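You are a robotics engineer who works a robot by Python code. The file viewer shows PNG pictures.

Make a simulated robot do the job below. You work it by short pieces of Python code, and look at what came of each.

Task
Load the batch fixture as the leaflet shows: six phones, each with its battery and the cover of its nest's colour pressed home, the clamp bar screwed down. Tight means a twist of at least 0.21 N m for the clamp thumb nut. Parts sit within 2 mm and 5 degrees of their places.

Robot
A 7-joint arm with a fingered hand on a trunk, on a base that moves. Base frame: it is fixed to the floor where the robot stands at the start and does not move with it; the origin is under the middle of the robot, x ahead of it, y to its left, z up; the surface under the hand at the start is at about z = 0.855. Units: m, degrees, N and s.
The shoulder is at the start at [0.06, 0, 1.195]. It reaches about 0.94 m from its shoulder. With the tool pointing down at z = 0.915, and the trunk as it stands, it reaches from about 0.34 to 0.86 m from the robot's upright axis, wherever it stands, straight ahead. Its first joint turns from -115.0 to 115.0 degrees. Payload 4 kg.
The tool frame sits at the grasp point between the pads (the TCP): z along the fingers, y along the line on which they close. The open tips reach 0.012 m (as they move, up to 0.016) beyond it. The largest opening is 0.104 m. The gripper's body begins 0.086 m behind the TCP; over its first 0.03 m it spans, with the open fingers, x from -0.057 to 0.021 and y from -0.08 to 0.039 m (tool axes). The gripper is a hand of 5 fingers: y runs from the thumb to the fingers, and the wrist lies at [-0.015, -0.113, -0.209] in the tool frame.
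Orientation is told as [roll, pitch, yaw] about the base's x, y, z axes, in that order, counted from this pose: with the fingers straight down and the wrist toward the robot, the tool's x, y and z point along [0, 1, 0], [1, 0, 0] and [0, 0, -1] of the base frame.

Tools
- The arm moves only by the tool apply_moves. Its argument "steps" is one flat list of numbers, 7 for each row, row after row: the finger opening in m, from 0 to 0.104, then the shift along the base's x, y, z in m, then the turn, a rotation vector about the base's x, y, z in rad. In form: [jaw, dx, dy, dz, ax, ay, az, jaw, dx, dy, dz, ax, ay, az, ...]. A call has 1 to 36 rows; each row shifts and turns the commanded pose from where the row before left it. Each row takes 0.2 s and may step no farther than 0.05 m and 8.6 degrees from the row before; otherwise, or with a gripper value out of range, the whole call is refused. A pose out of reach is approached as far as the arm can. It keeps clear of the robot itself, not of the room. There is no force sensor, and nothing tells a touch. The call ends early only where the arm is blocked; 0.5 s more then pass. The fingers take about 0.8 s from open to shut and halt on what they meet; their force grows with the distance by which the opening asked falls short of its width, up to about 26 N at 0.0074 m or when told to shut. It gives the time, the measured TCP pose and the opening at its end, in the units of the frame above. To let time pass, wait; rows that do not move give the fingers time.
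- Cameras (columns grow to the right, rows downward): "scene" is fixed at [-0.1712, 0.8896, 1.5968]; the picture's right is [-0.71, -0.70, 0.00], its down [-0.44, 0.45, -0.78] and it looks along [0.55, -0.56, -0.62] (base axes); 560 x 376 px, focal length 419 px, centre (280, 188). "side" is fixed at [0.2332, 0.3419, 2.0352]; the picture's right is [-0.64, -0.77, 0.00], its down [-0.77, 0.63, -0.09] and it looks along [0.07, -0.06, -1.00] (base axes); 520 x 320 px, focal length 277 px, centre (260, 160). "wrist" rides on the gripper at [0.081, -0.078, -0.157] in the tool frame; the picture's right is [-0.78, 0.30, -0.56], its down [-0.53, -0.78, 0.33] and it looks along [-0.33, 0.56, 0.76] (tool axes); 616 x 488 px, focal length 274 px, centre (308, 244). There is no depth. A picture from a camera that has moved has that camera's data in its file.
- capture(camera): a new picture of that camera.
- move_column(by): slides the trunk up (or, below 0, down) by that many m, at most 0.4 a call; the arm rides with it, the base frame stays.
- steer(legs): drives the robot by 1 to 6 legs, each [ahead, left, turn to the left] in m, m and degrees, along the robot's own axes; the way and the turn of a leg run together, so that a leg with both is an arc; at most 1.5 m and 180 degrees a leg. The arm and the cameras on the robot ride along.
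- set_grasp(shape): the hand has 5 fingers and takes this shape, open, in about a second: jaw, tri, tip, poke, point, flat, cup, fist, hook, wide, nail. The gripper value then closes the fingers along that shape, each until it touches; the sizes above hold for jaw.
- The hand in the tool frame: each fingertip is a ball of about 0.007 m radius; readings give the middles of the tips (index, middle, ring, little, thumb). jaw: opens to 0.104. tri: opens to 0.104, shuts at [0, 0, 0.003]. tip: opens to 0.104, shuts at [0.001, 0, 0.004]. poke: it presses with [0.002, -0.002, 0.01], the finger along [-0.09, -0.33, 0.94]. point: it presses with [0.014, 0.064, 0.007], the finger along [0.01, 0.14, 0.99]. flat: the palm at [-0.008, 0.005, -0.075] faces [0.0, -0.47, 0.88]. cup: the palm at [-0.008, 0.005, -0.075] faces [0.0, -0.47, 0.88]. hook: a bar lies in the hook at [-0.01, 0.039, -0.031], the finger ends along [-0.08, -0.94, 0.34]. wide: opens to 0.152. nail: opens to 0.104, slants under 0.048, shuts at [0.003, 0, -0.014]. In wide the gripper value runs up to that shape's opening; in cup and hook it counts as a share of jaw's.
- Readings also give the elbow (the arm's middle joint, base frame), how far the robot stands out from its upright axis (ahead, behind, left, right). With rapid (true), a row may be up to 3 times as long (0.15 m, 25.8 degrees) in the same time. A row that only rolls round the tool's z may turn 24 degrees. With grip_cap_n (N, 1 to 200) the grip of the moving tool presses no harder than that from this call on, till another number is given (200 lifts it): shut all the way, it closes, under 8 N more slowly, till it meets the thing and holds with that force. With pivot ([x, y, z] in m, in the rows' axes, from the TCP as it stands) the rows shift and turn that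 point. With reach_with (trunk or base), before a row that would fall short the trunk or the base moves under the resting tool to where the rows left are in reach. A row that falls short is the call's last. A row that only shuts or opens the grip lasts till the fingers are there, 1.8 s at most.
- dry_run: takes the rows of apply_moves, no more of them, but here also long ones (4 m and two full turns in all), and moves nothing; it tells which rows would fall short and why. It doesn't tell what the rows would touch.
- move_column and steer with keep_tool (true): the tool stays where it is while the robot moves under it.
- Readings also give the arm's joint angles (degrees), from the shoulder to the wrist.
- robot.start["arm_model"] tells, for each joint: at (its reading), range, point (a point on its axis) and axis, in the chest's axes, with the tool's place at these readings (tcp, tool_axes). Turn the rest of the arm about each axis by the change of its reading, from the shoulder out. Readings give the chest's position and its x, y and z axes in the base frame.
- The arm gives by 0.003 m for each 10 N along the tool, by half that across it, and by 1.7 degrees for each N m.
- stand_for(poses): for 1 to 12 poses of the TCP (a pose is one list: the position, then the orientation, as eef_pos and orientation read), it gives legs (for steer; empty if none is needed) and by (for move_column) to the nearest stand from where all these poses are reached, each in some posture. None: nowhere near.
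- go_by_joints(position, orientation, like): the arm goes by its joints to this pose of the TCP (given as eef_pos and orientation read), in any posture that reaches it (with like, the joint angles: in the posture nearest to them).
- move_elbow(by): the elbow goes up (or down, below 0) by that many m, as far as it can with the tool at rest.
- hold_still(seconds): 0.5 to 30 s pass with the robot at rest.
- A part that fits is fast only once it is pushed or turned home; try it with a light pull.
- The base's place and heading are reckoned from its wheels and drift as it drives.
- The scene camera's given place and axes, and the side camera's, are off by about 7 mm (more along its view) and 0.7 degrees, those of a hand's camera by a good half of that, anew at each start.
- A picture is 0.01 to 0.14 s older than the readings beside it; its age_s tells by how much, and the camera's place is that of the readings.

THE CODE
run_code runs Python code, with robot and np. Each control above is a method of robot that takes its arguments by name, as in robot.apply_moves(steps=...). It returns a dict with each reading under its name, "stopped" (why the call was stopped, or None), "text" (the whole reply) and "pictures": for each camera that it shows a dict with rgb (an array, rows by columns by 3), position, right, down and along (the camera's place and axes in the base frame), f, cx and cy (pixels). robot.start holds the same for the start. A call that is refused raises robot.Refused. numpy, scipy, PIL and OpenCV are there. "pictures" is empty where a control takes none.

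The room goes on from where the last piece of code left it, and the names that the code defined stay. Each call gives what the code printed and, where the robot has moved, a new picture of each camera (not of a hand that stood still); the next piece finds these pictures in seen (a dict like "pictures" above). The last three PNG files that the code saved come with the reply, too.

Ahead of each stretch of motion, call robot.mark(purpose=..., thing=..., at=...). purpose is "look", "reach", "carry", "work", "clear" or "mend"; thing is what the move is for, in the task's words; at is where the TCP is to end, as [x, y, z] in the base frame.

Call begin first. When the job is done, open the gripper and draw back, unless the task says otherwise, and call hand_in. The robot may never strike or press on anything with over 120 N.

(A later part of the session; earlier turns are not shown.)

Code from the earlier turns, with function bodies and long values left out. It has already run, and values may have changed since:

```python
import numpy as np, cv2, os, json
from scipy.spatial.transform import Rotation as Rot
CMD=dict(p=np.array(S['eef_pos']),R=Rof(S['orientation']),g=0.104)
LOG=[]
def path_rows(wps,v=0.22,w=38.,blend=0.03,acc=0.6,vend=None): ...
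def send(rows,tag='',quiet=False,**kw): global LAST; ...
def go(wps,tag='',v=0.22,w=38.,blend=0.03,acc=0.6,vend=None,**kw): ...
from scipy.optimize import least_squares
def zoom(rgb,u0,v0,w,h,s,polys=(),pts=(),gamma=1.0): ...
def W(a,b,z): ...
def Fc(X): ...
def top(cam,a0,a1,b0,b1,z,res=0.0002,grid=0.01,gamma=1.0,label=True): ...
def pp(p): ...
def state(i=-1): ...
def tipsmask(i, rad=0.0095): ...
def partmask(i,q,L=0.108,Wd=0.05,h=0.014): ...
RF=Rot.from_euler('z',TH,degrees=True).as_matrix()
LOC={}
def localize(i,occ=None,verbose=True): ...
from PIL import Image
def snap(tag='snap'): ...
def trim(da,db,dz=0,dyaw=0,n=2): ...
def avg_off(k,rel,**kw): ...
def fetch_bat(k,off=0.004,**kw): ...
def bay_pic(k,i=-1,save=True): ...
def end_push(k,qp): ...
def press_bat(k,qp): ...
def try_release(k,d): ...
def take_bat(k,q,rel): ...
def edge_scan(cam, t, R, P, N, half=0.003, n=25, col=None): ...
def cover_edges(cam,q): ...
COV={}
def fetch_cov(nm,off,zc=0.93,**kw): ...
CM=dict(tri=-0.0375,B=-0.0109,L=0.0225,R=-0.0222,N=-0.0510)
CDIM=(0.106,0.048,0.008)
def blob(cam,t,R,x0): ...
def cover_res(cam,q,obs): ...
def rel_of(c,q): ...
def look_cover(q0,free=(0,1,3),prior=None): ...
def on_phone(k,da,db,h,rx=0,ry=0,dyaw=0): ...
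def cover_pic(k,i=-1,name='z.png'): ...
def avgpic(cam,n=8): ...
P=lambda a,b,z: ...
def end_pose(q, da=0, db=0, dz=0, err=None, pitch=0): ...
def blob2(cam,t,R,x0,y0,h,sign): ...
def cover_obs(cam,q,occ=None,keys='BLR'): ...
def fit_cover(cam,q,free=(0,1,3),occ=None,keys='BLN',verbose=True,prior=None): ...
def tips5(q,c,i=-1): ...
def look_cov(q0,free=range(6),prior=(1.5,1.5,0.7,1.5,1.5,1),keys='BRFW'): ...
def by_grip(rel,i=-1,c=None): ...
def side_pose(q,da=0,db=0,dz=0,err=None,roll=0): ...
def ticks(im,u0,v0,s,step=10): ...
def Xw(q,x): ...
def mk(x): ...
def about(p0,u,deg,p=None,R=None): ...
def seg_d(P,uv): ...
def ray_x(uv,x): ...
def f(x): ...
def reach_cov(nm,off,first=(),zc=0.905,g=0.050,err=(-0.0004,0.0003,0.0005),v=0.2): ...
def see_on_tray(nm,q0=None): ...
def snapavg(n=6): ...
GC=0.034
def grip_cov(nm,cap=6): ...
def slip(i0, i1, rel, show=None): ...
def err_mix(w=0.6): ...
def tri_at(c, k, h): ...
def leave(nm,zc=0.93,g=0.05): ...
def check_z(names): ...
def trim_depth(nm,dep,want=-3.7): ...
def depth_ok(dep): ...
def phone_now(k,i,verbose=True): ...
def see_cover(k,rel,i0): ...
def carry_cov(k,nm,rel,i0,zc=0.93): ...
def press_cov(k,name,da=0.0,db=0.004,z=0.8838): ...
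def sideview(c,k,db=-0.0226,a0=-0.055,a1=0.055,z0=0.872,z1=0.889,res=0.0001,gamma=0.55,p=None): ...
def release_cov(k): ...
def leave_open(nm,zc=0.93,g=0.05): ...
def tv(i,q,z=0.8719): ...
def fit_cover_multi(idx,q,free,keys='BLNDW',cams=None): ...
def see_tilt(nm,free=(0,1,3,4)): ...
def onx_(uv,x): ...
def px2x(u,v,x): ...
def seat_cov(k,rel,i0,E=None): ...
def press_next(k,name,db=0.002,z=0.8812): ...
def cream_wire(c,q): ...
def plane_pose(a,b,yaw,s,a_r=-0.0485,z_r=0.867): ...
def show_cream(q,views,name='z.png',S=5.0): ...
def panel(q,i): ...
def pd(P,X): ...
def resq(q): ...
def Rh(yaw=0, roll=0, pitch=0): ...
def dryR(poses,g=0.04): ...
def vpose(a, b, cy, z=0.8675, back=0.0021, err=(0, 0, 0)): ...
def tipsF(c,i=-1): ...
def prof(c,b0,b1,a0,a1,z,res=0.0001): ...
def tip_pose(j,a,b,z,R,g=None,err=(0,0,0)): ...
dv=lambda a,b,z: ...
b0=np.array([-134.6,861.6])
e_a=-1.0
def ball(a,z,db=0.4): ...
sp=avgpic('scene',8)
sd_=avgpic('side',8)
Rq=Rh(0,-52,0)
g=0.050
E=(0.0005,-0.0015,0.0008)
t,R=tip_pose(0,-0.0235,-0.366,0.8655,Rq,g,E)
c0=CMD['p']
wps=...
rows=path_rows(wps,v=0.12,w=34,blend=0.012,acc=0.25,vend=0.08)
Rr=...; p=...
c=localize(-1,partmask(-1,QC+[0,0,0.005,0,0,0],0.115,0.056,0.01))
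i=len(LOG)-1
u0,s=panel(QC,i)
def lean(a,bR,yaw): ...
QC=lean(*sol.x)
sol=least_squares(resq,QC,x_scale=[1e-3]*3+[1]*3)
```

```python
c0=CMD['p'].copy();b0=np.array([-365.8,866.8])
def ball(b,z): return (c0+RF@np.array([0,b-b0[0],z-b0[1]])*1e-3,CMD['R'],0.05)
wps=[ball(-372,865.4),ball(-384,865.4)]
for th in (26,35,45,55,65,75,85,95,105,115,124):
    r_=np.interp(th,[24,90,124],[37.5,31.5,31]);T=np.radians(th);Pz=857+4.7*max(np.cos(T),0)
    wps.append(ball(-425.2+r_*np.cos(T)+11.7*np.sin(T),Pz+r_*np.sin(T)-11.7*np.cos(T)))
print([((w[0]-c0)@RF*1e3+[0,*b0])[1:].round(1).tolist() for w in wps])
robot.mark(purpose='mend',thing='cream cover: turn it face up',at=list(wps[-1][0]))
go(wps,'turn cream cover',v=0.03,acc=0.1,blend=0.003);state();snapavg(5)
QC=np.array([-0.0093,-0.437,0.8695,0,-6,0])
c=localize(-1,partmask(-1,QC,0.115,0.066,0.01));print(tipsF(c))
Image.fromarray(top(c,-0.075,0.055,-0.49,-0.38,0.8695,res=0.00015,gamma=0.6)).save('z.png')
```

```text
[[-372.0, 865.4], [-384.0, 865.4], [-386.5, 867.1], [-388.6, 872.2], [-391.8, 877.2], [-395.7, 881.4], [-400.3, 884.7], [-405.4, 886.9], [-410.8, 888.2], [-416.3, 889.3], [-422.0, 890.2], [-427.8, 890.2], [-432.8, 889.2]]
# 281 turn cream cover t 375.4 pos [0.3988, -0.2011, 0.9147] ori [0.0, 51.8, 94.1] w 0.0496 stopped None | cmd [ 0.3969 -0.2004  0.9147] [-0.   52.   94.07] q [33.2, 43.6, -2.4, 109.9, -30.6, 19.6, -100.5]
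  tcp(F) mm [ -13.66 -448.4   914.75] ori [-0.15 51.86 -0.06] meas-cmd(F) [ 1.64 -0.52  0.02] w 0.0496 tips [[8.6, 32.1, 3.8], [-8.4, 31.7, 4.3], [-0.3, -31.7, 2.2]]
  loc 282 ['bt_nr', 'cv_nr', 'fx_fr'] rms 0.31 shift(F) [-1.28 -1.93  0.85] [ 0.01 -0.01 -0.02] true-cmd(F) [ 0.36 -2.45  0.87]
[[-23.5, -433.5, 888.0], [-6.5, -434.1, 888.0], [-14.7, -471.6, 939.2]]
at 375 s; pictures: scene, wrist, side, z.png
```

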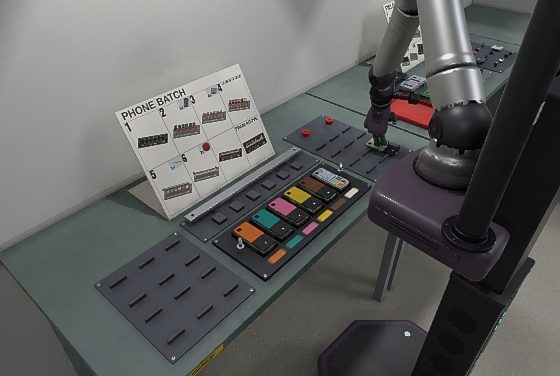

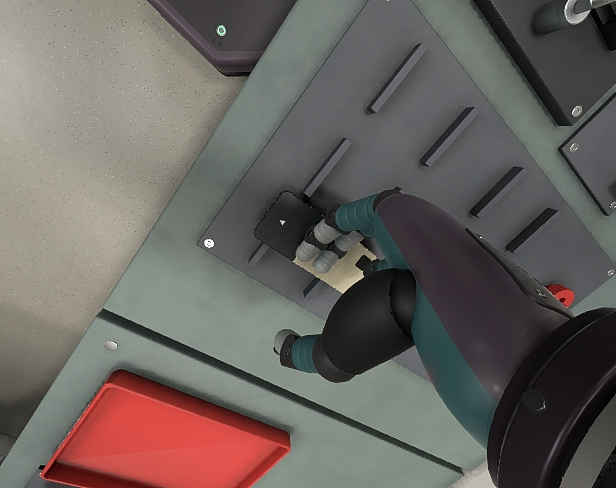

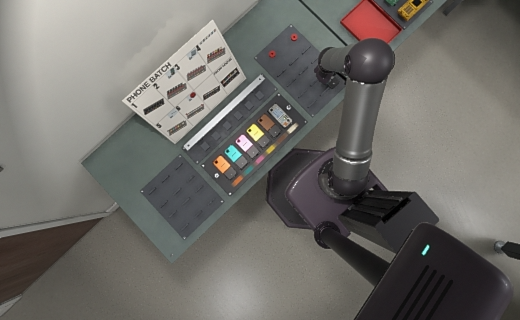

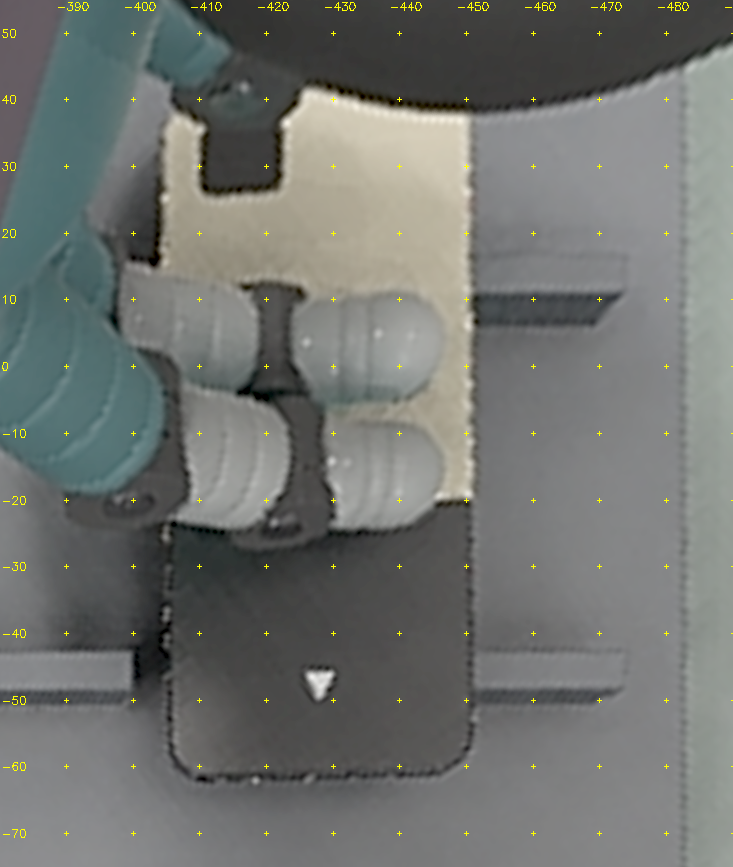

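```python
import inspect
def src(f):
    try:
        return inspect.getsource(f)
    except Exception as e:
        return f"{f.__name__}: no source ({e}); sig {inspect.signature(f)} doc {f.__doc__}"
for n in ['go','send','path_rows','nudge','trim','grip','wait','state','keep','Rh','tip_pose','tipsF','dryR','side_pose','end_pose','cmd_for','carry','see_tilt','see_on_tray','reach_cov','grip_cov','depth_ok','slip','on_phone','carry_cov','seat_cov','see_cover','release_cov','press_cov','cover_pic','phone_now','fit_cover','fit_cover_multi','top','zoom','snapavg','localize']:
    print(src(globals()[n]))
```

```text
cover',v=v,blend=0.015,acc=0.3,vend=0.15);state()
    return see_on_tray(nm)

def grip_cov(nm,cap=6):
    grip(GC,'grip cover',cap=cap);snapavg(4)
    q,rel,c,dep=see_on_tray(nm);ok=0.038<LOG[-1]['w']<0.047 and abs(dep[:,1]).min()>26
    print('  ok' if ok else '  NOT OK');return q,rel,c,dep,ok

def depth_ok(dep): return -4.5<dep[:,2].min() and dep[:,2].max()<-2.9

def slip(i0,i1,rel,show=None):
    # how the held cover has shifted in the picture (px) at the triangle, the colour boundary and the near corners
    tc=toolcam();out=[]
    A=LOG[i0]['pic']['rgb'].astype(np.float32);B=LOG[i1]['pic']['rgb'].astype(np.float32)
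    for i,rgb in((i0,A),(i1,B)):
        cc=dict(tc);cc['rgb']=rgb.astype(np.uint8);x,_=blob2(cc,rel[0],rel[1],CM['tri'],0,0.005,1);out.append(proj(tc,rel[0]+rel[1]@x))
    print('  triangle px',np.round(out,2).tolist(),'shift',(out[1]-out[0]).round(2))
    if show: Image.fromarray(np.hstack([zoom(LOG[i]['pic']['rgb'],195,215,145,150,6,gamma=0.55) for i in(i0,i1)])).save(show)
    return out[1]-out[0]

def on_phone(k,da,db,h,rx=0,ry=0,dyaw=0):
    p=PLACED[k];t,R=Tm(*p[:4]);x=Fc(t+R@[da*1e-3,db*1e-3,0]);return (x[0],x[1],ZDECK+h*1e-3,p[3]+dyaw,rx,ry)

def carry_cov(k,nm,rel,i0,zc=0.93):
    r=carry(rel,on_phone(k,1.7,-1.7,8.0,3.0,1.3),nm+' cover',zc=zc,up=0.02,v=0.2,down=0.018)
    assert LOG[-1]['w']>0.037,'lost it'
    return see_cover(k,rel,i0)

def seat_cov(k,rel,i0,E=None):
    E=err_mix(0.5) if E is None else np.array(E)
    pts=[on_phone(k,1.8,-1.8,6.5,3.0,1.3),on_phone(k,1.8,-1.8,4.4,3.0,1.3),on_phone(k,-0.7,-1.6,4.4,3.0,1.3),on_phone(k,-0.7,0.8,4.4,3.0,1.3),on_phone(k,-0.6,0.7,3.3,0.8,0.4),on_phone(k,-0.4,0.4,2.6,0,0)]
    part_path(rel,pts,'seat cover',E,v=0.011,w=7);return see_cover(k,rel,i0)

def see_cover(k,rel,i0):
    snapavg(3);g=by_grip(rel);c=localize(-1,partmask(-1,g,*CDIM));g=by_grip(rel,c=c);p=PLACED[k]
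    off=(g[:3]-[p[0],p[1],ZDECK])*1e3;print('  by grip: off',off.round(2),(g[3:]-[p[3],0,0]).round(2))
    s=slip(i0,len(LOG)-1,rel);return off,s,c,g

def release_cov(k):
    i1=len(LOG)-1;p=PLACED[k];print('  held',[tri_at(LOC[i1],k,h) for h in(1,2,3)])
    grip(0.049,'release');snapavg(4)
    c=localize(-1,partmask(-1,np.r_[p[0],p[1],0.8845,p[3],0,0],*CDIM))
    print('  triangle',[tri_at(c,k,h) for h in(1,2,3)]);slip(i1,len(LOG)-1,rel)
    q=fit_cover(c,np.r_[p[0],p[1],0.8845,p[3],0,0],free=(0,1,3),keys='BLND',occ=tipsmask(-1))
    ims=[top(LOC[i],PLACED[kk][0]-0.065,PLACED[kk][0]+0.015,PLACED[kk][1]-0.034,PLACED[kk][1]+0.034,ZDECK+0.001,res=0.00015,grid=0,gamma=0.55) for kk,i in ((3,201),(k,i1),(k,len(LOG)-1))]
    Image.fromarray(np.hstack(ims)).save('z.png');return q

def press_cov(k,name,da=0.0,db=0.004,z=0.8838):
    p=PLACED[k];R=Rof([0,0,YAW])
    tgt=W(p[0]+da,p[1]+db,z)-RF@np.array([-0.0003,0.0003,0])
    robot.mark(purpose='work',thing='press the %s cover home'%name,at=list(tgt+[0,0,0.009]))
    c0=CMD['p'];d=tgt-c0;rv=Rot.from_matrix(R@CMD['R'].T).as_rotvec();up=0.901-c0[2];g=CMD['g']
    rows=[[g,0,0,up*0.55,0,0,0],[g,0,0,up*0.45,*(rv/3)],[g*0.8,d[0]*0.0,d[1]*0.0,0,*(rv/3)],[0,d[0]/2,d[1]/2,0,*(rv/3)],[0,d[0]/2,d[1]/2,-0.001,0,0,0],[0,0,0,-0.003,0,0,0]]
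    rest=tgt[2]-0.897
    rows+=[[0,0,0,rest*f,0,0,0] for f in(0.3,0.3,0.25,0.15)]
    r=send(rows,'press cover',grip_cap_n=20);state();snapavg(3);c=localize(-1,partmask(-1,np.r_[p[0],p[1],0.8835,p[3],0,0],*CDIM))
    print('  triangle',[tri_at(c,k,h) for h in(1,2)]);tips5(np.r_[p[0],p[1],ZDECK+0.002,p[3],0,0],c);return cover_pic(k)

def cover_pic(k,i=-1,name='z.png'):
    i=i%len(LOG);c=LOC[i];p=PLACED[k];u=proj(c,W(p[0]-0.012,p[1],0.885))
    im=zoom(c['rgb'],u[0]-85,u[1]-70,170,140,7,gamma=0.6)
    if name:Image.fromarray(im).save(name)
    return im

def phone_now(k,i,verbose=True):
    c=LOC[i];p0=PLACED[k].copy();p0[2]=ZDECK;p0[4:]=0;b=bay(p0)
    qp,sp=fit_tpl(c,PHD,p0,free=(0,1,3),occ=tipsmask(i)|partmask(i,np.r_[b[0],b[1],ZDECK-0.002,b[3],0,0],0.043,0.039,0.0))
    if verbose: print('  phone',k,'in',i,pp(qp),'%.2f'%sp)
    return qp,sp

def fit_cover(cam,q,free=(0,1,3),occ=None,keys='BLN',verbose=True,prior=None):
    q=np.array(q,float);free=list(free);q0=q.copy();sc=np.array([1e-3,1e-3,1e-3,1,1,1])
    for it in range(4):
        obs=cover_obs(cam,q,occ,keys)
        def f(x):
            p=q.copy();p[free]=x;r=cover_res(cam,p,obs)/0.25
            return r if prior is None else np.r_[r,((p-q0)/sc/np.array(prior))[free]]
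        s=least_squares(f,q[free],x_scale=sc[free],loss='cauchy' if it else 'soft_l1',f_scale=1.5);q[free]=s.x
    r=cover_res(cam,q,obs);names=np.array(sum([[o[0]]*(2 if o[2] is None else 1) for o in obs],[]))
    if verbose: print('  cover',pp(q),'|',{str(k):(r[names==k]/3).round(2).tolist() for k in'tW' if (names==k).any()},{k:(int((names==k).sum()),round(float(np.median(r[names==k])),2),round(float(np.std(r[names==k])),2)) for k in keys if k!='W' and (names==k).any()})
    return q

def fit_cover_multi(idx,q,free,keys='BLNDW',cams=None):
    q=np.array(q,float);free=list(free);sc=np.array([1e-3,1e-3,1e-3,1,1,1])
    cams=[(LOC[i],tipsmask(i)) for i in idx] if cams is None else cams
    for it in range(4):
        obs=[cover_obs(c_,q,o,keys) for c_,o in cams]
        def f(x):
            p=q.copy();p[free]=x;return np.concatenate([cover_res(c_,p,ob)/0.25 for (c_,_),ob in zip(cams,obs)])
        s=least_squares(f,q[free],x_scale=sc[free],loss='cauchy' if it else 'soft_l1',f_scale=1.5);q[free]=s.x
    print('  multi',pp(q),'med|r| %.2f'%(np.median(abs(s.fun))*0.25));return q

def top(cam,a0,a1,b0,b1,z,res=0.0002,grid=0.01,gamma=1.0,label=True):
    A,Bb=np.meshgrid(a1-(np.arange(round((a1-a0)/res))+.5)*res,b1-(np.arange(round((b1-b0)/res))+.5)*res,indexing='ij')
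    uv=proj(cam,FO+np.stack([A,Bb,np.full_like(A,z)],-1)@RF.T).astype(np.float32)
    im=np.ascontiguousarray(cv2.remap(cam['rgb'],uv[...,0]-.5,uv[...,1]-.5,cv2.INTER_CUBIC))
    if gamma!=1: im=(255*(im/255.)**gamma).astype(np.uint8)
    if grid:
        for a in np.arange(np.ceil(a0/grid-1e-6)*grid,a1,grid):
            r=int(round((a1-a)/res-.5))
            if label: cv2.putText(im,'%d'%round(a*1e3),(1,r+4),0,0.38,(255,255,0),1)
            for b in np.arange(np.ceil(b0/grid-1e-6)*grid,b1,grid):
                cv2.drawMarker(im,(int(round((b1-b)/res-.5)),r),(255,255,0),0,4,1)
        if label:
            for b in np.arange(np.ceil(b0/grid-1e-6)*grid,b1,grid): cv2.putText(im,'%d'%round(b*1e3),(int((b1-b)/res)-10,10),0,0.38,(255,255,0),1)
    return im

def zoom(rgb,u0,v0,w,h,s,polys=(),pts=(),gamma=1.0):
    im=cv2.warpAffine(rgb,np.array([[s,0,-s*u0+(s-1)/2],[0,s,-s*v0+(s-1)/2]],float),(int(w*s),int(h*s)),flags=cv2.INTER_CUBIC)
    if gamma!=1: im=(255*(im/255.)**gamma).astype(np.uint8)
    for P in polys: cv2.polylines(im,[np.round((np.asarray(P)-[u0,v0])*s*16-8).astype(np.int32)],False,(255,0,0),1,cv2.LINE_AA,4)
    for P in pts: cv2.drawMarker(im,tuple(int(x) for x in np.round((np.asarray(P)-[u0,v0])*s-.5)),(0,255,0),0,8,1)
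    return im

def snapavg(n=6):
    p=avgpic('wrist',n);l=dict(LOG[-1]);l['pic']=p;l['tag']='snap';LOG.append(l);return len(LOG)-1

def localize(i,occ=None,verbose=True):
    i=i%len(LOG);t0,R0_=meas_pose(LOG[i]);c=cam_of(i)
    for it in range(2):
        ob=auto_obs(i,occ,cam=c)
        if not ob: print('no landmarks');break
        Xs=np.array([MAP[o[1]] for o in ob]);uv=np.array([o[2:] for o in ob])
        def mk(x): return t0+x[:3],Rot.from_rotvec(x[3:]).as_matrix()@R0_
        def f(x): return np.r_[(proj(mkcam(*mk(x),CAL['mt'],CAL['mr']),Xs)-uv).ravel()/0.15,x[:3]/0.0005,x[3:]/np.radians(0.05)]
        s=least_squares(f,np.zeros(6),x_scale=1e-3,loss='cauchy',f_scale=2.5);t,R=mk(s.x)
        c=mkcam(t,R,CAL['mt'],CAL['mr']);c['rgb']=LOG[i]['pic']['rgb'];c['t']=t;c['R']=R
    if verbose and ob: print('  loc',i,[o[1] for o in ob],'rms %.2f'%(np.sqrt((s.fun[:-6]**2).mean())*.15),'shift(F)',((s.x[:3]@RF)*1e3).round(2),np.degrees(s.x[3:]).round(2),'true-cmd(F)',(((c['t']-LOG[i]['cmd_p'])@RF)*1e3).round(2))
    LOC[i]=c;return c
at 375 s; pictures: none, as the robot has not moved
```

```python
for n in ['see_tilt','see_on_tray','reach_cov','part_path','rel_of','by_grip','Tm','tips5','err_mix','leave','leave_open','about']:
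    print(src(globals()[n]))
print(GC,QC,COV,CDIM)
state()
Image.fromarray(LOG[-1]['pic']['rgb']).resize((1232,976),Image.BICUBIC).save('a.png')
```

```text
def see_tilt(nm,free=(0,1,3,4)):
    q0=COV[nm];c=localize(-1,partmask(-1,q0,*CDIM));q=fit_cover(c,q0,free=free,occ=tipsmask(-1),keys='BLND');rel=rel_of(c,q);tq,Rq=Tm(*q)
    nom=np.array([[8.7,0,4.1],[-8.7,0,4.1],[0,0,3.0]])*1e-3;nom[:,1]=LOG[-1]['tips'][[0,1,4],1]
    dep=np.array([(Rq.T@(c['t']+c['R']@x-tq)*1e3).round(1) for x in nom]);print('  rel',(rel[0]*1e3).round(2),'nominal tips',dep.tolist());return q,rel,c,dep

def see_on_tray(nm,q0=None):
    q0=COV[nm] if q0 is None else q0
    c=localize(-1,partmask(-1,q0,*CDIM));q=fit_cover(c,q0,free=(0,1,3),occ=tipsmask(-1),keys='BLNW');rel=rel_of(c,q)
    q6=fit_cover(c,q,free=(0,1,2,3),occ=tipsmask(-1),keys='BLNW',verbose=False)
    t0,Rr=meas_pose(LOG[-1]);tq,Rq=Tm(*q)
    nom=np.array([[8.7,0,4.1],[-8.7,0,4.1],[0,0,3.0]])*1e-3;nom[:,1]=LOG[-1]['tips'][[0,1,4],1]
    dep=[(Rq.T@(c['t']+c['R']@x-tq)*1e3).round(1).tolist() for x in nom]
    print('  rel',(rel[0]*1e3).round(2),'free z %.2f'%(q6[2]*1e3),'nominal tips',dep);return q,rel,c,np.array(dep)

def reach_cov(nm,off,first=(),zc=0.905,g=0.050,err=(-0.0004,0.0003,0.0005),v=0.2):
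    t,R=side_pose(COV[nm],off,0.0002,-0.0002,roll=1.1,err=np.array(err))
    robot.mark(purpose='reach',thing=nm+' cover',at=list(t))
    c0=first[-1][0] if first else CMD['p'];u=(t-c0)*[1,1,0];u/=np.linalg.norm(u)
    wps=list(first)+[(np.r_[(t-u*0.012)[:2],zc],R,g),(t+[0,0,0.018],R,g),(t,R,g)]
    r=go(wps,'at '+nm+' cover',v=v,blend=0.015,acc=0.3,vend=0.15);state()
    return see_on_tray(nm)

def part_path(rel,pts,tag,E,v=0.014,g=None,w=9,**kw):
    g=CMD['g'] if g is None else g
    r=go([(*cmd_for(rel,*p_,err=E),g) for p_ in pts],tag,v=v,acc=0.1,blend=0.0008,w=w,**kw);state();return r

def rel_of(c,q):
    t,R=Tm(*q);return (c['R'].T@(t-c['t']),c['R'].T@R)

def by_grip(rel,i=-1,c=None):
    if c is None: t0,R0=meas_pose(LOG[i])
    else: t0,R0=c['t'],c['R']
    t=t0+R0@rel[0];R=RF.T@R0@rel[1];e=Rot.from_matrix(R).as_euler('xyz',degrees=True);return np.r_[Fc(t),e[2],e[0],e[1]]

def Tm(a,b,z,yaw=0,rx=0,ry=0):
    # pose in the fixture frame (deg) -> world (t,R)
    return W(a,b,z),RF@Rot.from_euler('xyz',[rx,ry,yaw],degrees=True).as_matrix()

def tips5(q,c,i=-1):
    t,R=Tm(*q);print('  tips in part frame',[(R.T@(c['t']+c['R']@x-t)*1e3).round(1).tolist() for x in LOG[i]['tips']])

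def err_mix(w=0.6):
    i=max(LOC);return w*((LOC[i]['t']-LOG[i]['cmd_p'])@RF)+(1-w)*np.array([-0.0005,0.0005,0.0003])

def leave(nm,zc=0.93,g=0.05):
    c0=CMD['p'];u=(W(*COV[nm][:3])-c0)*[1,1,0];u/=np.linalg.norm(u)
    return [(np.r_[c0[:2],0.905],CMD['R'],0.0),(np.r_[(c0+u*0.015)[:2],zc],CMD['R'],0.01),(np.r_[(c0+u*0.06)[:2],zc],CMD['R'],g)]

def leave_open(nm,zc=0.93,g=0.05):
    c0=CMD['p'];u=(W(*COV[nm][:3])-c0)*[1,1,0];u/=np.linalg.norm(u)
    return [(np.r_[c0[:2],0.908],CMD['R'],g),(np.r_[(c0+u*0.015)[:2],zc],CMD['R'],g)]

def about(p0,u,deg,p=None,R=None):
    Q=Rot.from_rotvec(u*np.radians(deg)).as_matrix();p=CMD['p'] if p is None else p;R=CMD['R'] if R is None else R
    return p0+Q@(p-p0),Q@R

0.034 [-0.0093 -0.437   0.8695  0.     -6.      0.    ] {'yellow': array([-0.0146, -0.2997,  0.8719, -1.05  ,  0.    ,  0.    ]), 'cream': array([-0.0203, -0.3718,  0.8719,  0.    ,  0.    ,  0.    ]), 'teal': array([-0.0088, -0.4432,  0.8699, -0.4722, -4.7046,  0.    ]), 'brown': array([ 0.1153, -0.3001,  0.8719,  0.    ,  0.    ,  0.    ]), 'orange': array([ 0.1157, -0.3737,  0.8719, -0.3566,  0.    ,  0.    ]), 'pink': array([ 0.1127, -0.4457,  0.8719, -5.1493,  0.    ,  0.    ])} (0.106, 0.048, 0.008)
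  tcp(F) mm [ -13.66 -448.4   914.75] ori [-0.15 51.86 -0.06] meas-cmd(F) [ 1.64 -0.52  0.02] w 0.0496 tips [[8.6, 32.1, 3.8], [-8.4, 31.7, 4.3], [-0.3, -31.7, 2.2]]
at 375 s; pictures: a.png
```

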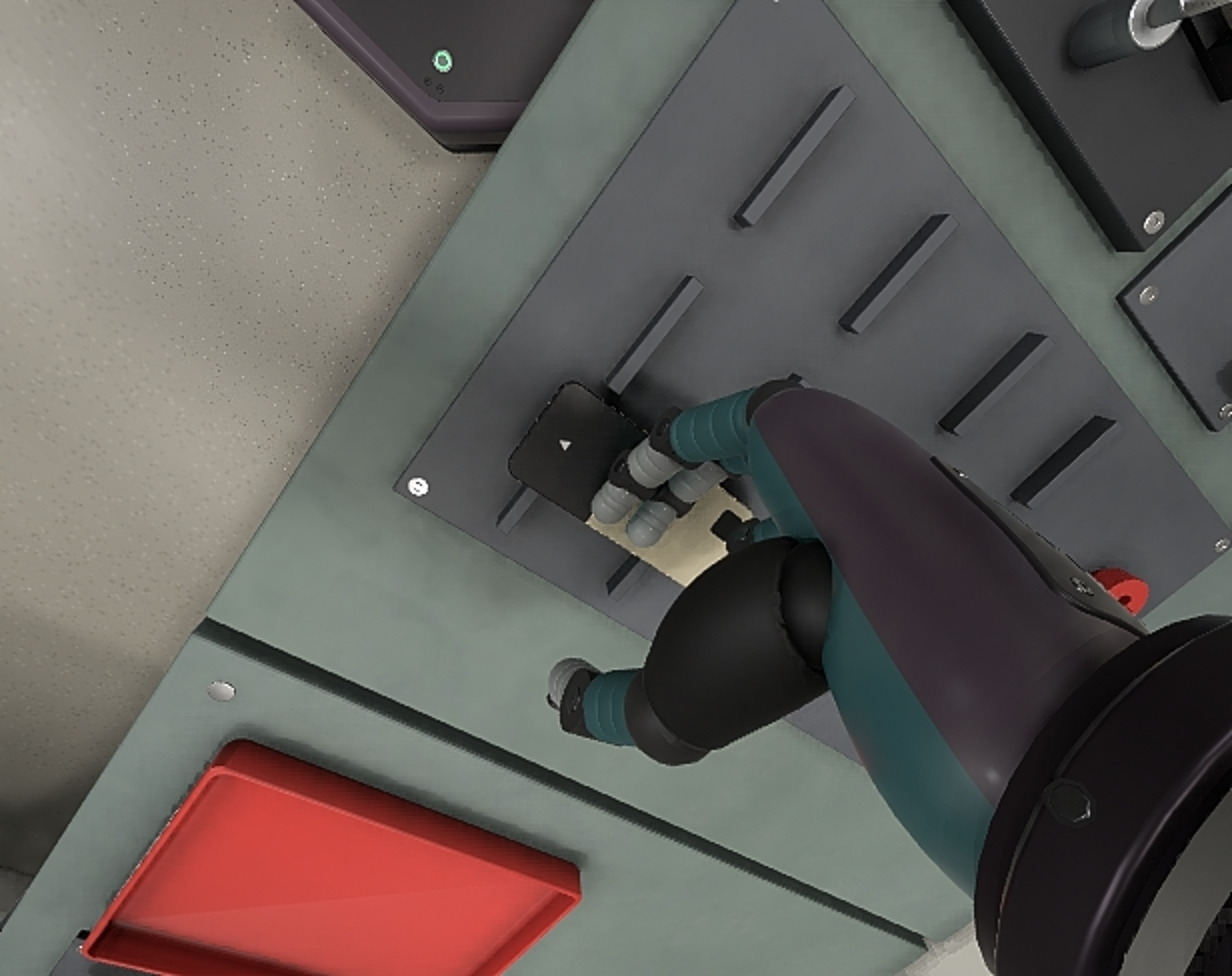

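```python
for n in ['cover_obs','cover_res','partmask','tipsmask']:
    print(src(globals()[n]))
print(CM)
i=snapavg(8)
q0=np.array([-0.0095,-0.428,0.8700,1.0,-7.5,0])
c=localize(i,partmask(i,q0,*CDIM))
q=fit_cover(c,q0,free=(0,1,3,4),occ=tipsmask(i),keys='BLND')
q2=fit_cover(c,q0,free=(0,1,2,3,4),occ=tipsmask(i),keys='BLND')
print(tipsF(c))
Image.fromarray(top(c,-0.075,0.055,-0.485,-0.385,0.870,res=0.00012,grid=0.01,gamma=0.55)).save('z.png')
```

```text
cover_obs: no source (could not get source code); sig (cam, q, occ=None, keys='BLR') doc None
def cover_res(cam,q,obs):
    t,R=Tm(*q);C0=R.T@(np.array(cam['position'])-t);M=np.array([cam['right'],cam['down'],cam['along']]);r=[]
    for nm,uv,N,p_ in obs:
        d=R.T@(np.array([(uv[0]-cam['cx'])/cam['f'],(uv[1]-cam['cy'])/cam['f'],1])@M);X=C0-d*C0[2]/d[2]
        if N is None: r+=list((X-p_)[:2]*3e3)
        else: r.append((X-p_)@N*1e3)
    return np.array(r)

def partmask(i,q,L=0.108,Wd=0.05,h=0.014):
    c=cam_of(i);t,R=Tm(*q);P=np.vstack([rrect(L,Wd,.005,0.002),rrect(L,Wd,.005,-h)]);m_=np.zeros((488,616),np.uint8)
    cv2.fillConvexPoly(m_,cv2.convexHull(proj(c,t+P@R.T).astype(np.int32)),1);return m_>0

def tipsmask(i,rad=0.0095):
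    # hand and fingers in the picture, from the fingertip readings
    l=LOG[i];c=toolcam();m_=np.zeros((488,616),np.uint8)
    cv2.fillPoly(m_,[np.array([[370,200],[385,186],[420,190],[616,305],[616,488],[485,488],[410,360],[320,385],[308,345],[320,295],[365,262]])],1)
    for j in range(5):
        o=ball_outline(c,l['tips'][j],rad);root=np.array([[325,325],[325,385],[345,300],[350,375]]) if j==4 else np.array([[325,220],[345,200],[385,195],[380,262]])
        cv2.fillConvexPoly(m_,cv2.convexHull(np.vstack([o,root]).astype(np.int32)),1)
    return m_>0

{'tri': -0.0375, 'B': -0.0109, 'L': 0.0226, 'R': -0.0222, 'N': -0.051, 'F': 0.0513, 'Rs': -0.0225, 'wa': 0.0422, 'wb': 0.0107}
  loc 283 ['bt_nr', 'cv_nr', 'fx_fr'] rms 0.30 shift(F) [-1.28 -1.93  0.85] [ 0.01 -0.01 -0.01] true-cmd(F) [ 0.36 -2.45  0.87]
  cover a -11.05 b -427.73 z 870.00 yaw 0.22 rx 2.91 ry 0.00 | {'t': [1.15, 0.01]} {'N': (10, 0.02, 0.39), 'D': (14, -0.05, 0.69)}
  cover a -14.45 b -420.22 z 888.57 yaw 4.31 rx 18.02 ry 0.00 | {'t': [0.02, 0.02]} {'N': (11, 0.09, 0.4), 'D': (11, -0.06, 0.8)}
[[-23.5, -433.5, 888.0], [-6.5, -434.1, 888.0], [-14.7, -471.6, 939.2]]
at 375 s; pictures: z.png
```

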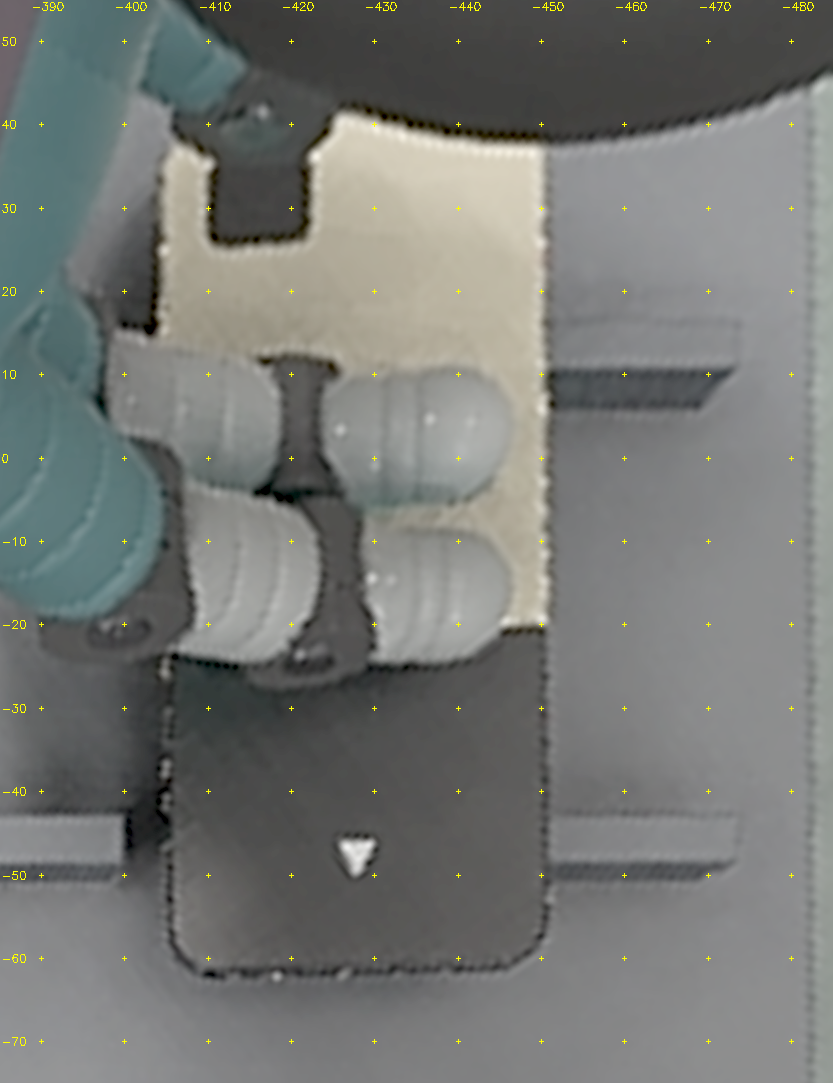

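```python
COV['cream']=np.array([-0.0103,-0.4277,0.8688,0.2,-7.8,0])
E=(0,-0.001,0.001)
P=[(*tip_pose(0,-0.021,-0.414,0.891,Rh(0,-32,0),0.054,E),0.054),
   (*tip_pose(0,-0.019,-0.393,0.884,Rh(0,-6,0),0.058,E),0.058),
   (*tip_pose(0,-0.019,-0.393,0.8665,Rh(0,-3.5,0),0.058,E),0.058)]
print(dryR([p[:2] for p in P]))
robot.mark(purpose='mend',thing='cream cover: fingers beside it',at=list(P[-1][0]))
go(P,'round cream cover',v=0.12,w=35,blend=0.012,acc=0.3,vend=0.1);state()
snapavg(4)
q,rel,c,dep=see_tilt('cream')
print(tipsF(c))
q2=fit_cover(c,q,free=(0,1,3),occ=tipsmask(-1),keys='BLND')
Image.fromarray(top(c,-0.075,0.055,-0.485,-0.375,0.869,res=0.00012,grid=0.01,gamma=0.55)).save('z.png')
```

```text
every row is in reach
fingertips at the last pose, as now bent (base frame): [[0.39, -0.15, 0.866], [0.407, -0.149, 0.866], [0.426, -0.183, 0.928], [0.437, -0.183, 0.935], [0.403, -0.213, 0.871]]
# 284 round cream cover t 379.0 pos [0.4021, -0.1805, 0.8732] ori [-0.2, 3.2, 94.0] w 0.0565 stopped None | cmd [ 0.4004 -0.1797  0.8718] [-0.    3.5  94.07] q [67.1, 65.6, 27.5, 79.2, -5.5, 66.3, -139.2]
  tcp(F) mm [  -8.35 -428.17  872.6 ] ori [-0.22  3.25 -0.14] meas-cmd(F) [ 1.95 -0.68  0.83] w 0.0565 tips [[9.3, 35.4, 4.2], [-8.4, 35.8, 4.1], [-1.4, -37.1, 2.7]]
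  loc 285 ['L3', 'L4', 'L5', 'cv_nl', 'cv_nr', 'fx_fr', 'fx_nr'] rms 0.19 shift(F) [-0.54 -0.54 -0.16] [-0.01  0.04 -0.01] true-cmd(F) [ 1.41 -1.22  0.67]
  cover a -9.35 b -427.42 z 868.80 yaw 0.41 rx -7.58 ry 0.00 | {'t': [0.06, 0.01]} {'B': (20, 0.12, 0.15), 'L': (18, -0.04, 0.12), 'N': (12, -0.13, 0.46), 'D': (14, -0.02, 0.6)}
  rel [0.47 1.48 3.56] nominal tips [[-7.9, 33.9, 2.0], [9.5, 34.2, 2.1], [0.1, -38.5, -2.3]]
[[-18.1, -393.6, 866.2], [-0.4, -393.2, 866.3], [-7.6, -465.9, 871.9]]
  cover a -9.34 b -427.43 z 868.80 yaw 0.41 rx -7.58 ry 0.00 | {'t': [0.07, 0.02]} {'B': (20, 0.12, 0.15), 'L': (18, -0.03, 0.12), 'N': (12, -0.13, 0.46), 'D': (14, -0.01, 0.6)}
at 379 s; pictures: scene, wrist, side, z.png
```

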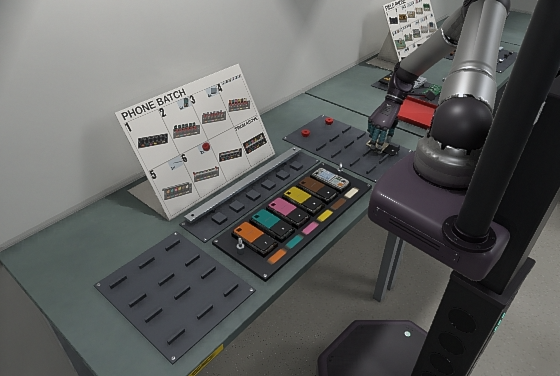

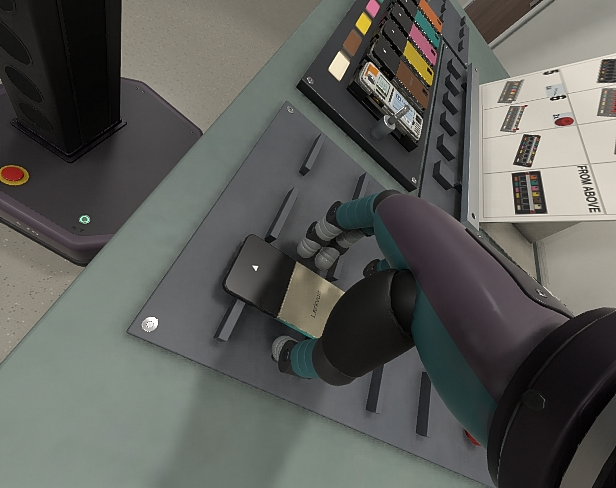

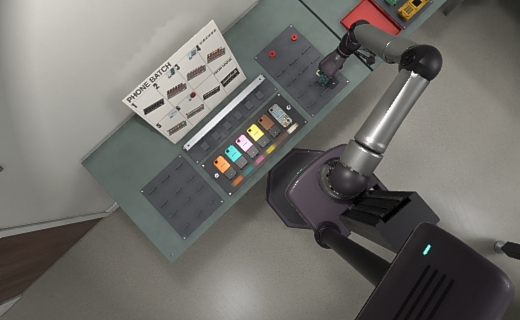

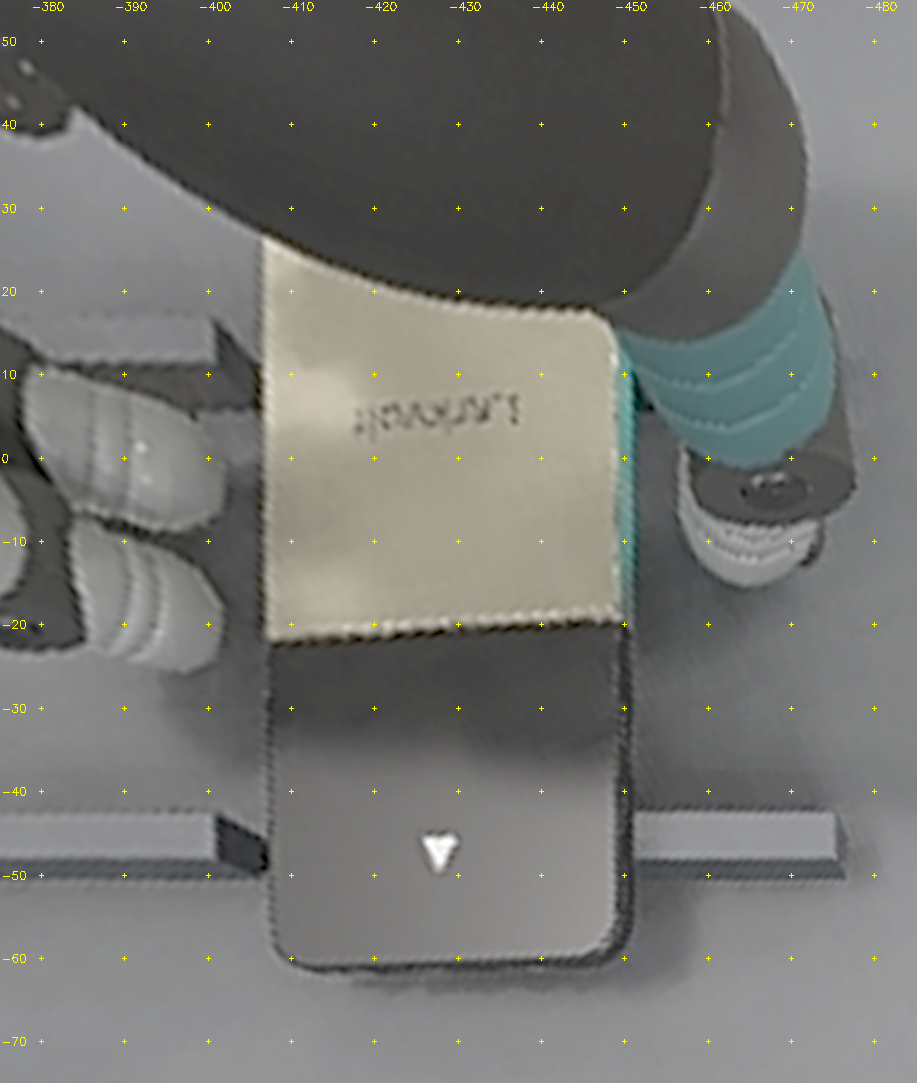

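```python
COV['cream']=q.copy()
p0=CMD['p'].copy();R=CMD['R']
P=[(p0+RF@[0,-0.0025,-0.0017],R,0.058),(p0+RF@[0,-0.0200,-0.0017],R,0.058)]
robot.mark(purpose='mend',thing='cream cover: push it onto the rails',at=list(P[-1][0]))
go(P,'push cream',v=0.018,blend=0.001,acc=0.1);state()
snapavg(4)
COV['cream']=np.array([-0.0094,-0.443,0.8699,0.2,-4.8,0])
q,rel,c,dep=see_tilt('cream')
print(tipsF(c))
Image.fromarray(top(c,-0.075,0.055,-0.495,-0.385,0.869,res=0.00012,grid=0.01,gamma=0.55)).save('z.png')
```

```text
# 286 push cream t 380.8 pos [0.4019, -0.2001, 0.871] ori [-0.2, 3.1, 94.0] w 0.0565 stopped None | cmd [ 0.4018 -0.1997  0.8701] [-0.    3.5  94.07] q [67.4, 67.3, 27.1, 75.1, -5.9, 69.0, -140.3]
  tcp(F) mm [  -9.7  -448.04  870.82] ori [-0.22  3.14 -0.13] meas-cmd(F) [ 0.6  -0.55  0.74] w 0.0565 tips [[9.3, 35.4, 4.2], [-8.4, 35.8, 4.1], [-1.4, -37.1, 2.7]]
  loc 287 ['L3', 'L4', 'L5', 'cv_nl', 'cv_nr', 'fx_fr', 'fx_nr'] rms 0.22 shift(F) [-0.2  -0.44 -0.41] [-0.03  0.01 -0.01] true-cmd(F) [ 0.4  -0.99  0.33]
  cover a -10.67 b -442.39 z 869.90 yaw -1.25 rx -4.55 ry 0.00 | {'t': [0.04, 0.0]} {'B': (18, 0.13, 0.13), 'L': (5, 0.02, 0.1), 'N': (10, -0.16, 0.22), 'D': (8, -0.01, 0.59)}
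  rel [0.78 6.1  0.17] nominal tips [[-8.5, 29.2, -3.3], [8.9, 30.0, -3.2], [1.6, -43.1, -3.9]]
[[-19.1, -413.3, 864.2], [-1.4, -413.0, 864.4], [-8.6, -485.7, 869.8]]
at 381 s; pictures: scene, wrist, side, z.png
```

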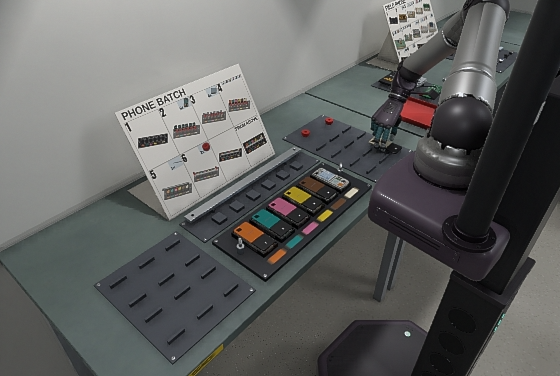

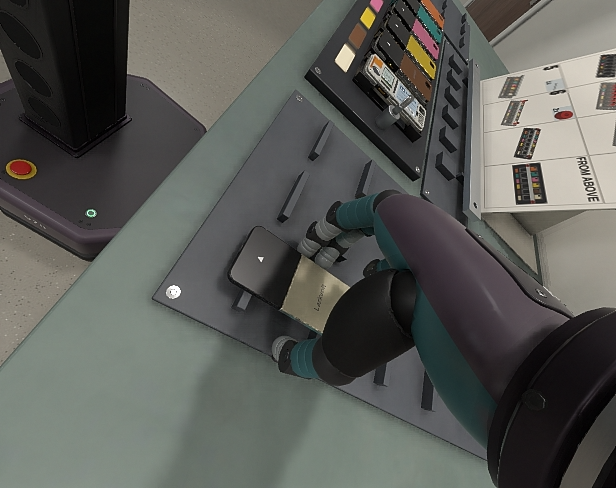

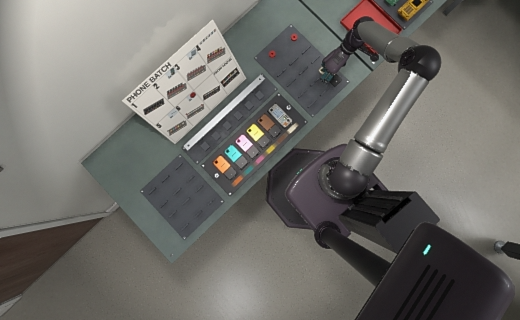

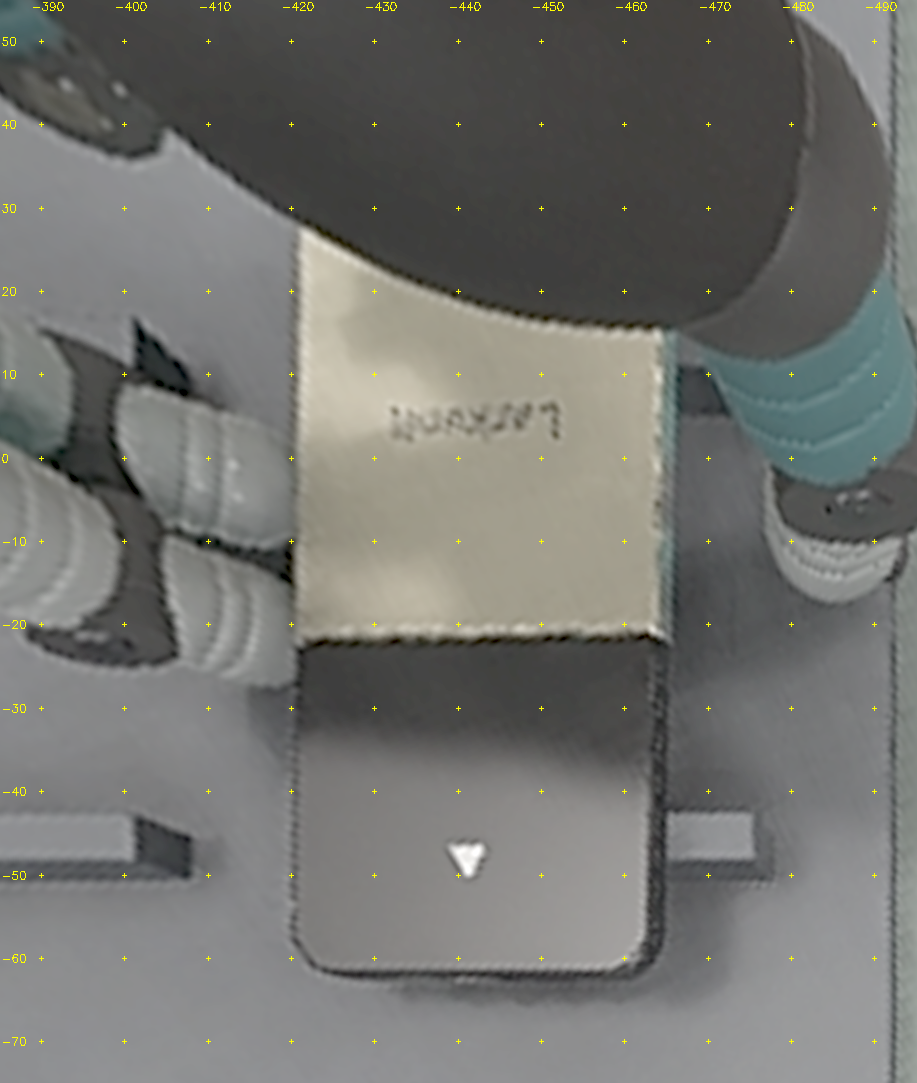

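```python
COV['cream']=q.copy()
t,Rt=side_pose(q,0.015,0.0002,0.0,roll=1.3,err=np.array([0.0002,-0.0008,0.0004]))
d=(t-CMD['p'])@RF*1e3;rv=Rot.from_matrix(Rt@CMD['R'].T).as_rotvec();print(d.round(2),np.degrees(rv).round(2))
robot.mark(purpose='reach',thing='cream cover',at=list(t))
fa=[0,0.13,0.2,0.27,0.25,0.15];fb=[0.33,0.33,0.24,0.10,0,0];G=[0.058,0.058,0.056,0.053,0.050,0.050];fz=[0,0.2,0.2,0.2,0.2,0.2]
rows=[[G[k],*(RF@np.array([d[0]*fa[k],d[1]*fb[k],d[2]*fz[k]])*1e-3),*(rv*fz[k])] for k in range(6)]
send(rows,'along cream');state();snapavg(4)
q,rel,c,dep=see_tilt('cream');print(tipsF(c))
Image.fromarray(top(c,-0.075,0.055,-0.495,-0.385,0.869,res=0.00012,grid=0.01,gamma=0.55)).save('z.png')
```

```text
[14.43  5.76 -0.59] [ 0.25  0.01 -1.25]
# 288 along cream t 382.5 pos [0.4158, -0.1948, 0.8706] ori [0.0, 3.2, 93.0] w 0.0501 stopped None | cmd [ 0.4158 -0.1929  0.8695] [-0.    3.25 92.81] q [66.0, 67.6, 27.3, 74.3, -5.2, 68.8, -138.5]
  tcp(F) mm [   3.97 -443.2   870.68] ori [-0.01  3.22 -1.04] meas-cmd(F) [-0.16 -1.48  1.2 ] w 0.0501 tips [[9.0, 31.8, 4.0], [-7.9, 32.2, 3.5], [0.1, -33.3, 3.4]]
  loc 289 ['L4', 'L5', 'cv_nl', 'cv_nr', 'fx_fr', 'fx_nr'] rms 0.24 shift(F) [-0.18  0.06  0.36] [ 0.07  0.02 -0.03] true-cmd(F) [-0.34 -1.43  1.56]
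  cover a -10.50 b -442.54 z 869.90 yaw -1.31 rx -4.25 ry 0.00 | {'t': [-0.15, 0.0]} {'B': (20, -0.01, 0.15), 'L': (7, -0.01, 0.08), 'N': (10, -0.03, 0.04), 'D': (7, 0.03, 0.91)}
  rel [14.3   0.41  1.13] nominal tips [[5.5, 31.5, -2.4], [22.9, 31.9, -2.4], [14.4, -33.6, -2.5]]
[[-4.6, -411.5, 865.3], [12.3, -411.3, 865.8], [3.1, -476.6, 869.5]]
at 382 s; pictures: scene, wrist, side, z.png
```

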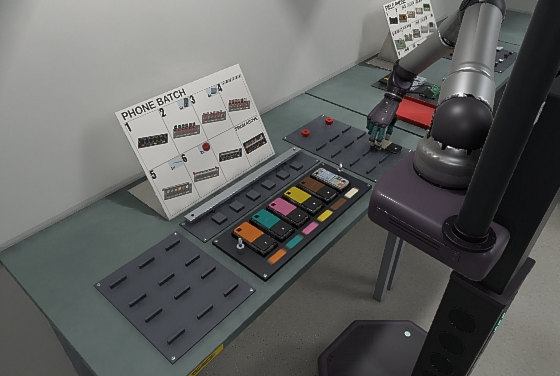

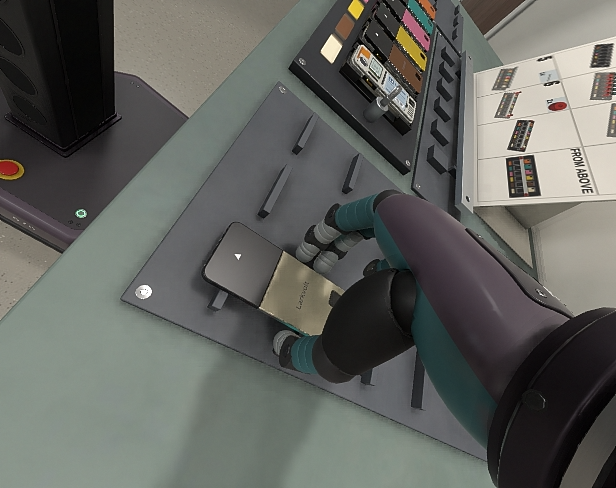

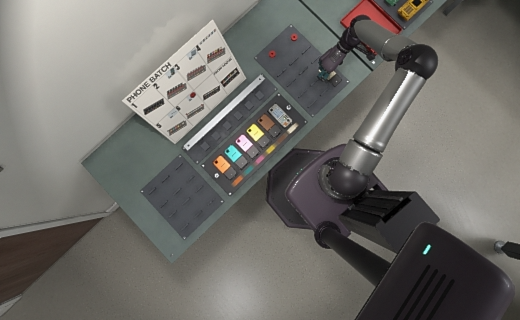

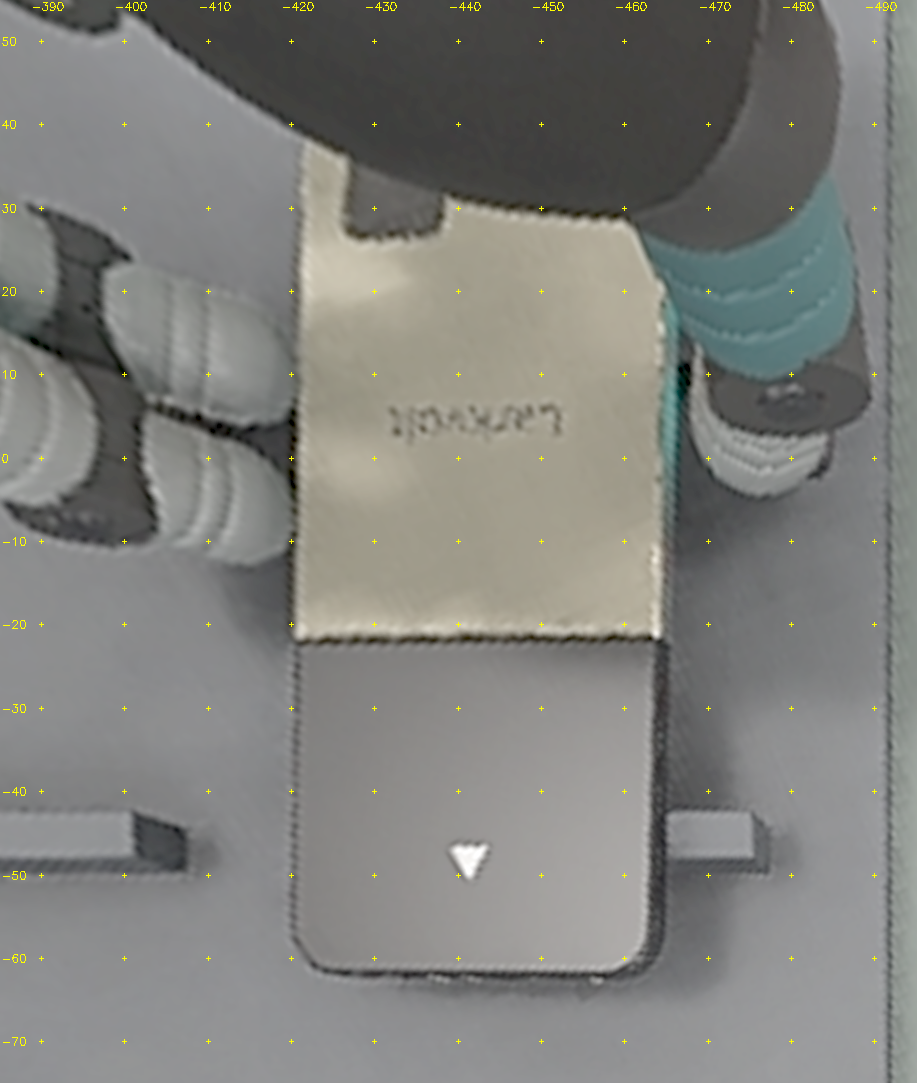

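```python
COV['cream']=q.copy()
trim(0.4,0.7,-1.1);snapavg(4)
q,rel,c,dep=see_tilt('cream');print(tipsF(c))
```

```text
# 290 trim t 383.4 pos [0.4157, -0.1944, 0.8701] ori [-0.2, 2.9, 93.0] w 0.05 stopped None | cmd [ 0.4162 -0.1921  0.8684] [-0.    3.25 92.81] q [66.0, 67.8, 27.4, 74.2, -5.2, 68.9, -138.5]
  tcp(F) mm [   3.94 -443.21  870.47] ori [-0.19  2.93 -1.13] meas-cmd(F) [-0.6  -2.19  2.09] w 0.05 tips [[9.0, 31.8, 4.0], [-8.9, 32.2, 3.7], [0.1, -33.3, 3.4]]
  loc 291 ['L4', 'L5', 'cv_nl', 'cv_nr', 'fx_fr', 'fx_nr'] rms 0.17 shift(F) [-0.19  0.52 -0.06] [-0.    0.04  0.  ] true-cmd(F) [-0.79 -1.67  2.02]
  cover a -10.64 b -442.63 z 869.90 yaw -1.32 rx -4.15 ry 0.00 | {'t': [-0.12, -0.0]} {'B': (20, 0.0, 0.11), 'L': (7, -0.09, 0.15), 'N': (10, -0.09, 0.05), 'D': (6, 0.08, 0.84)}
  rel [14.38 -0.2   0.48] nominal tips [[5.6, 32.1, -2.9], [23.0, 32.5, -2.9], [14.5, -33.0, -3.2]]
[[-4.6, -411.0, 864.8], [13.3, -410.9, 865.1], [3.0, -476.1, 868.7]]
at 383 s; pictures: scene, wrist, side
```

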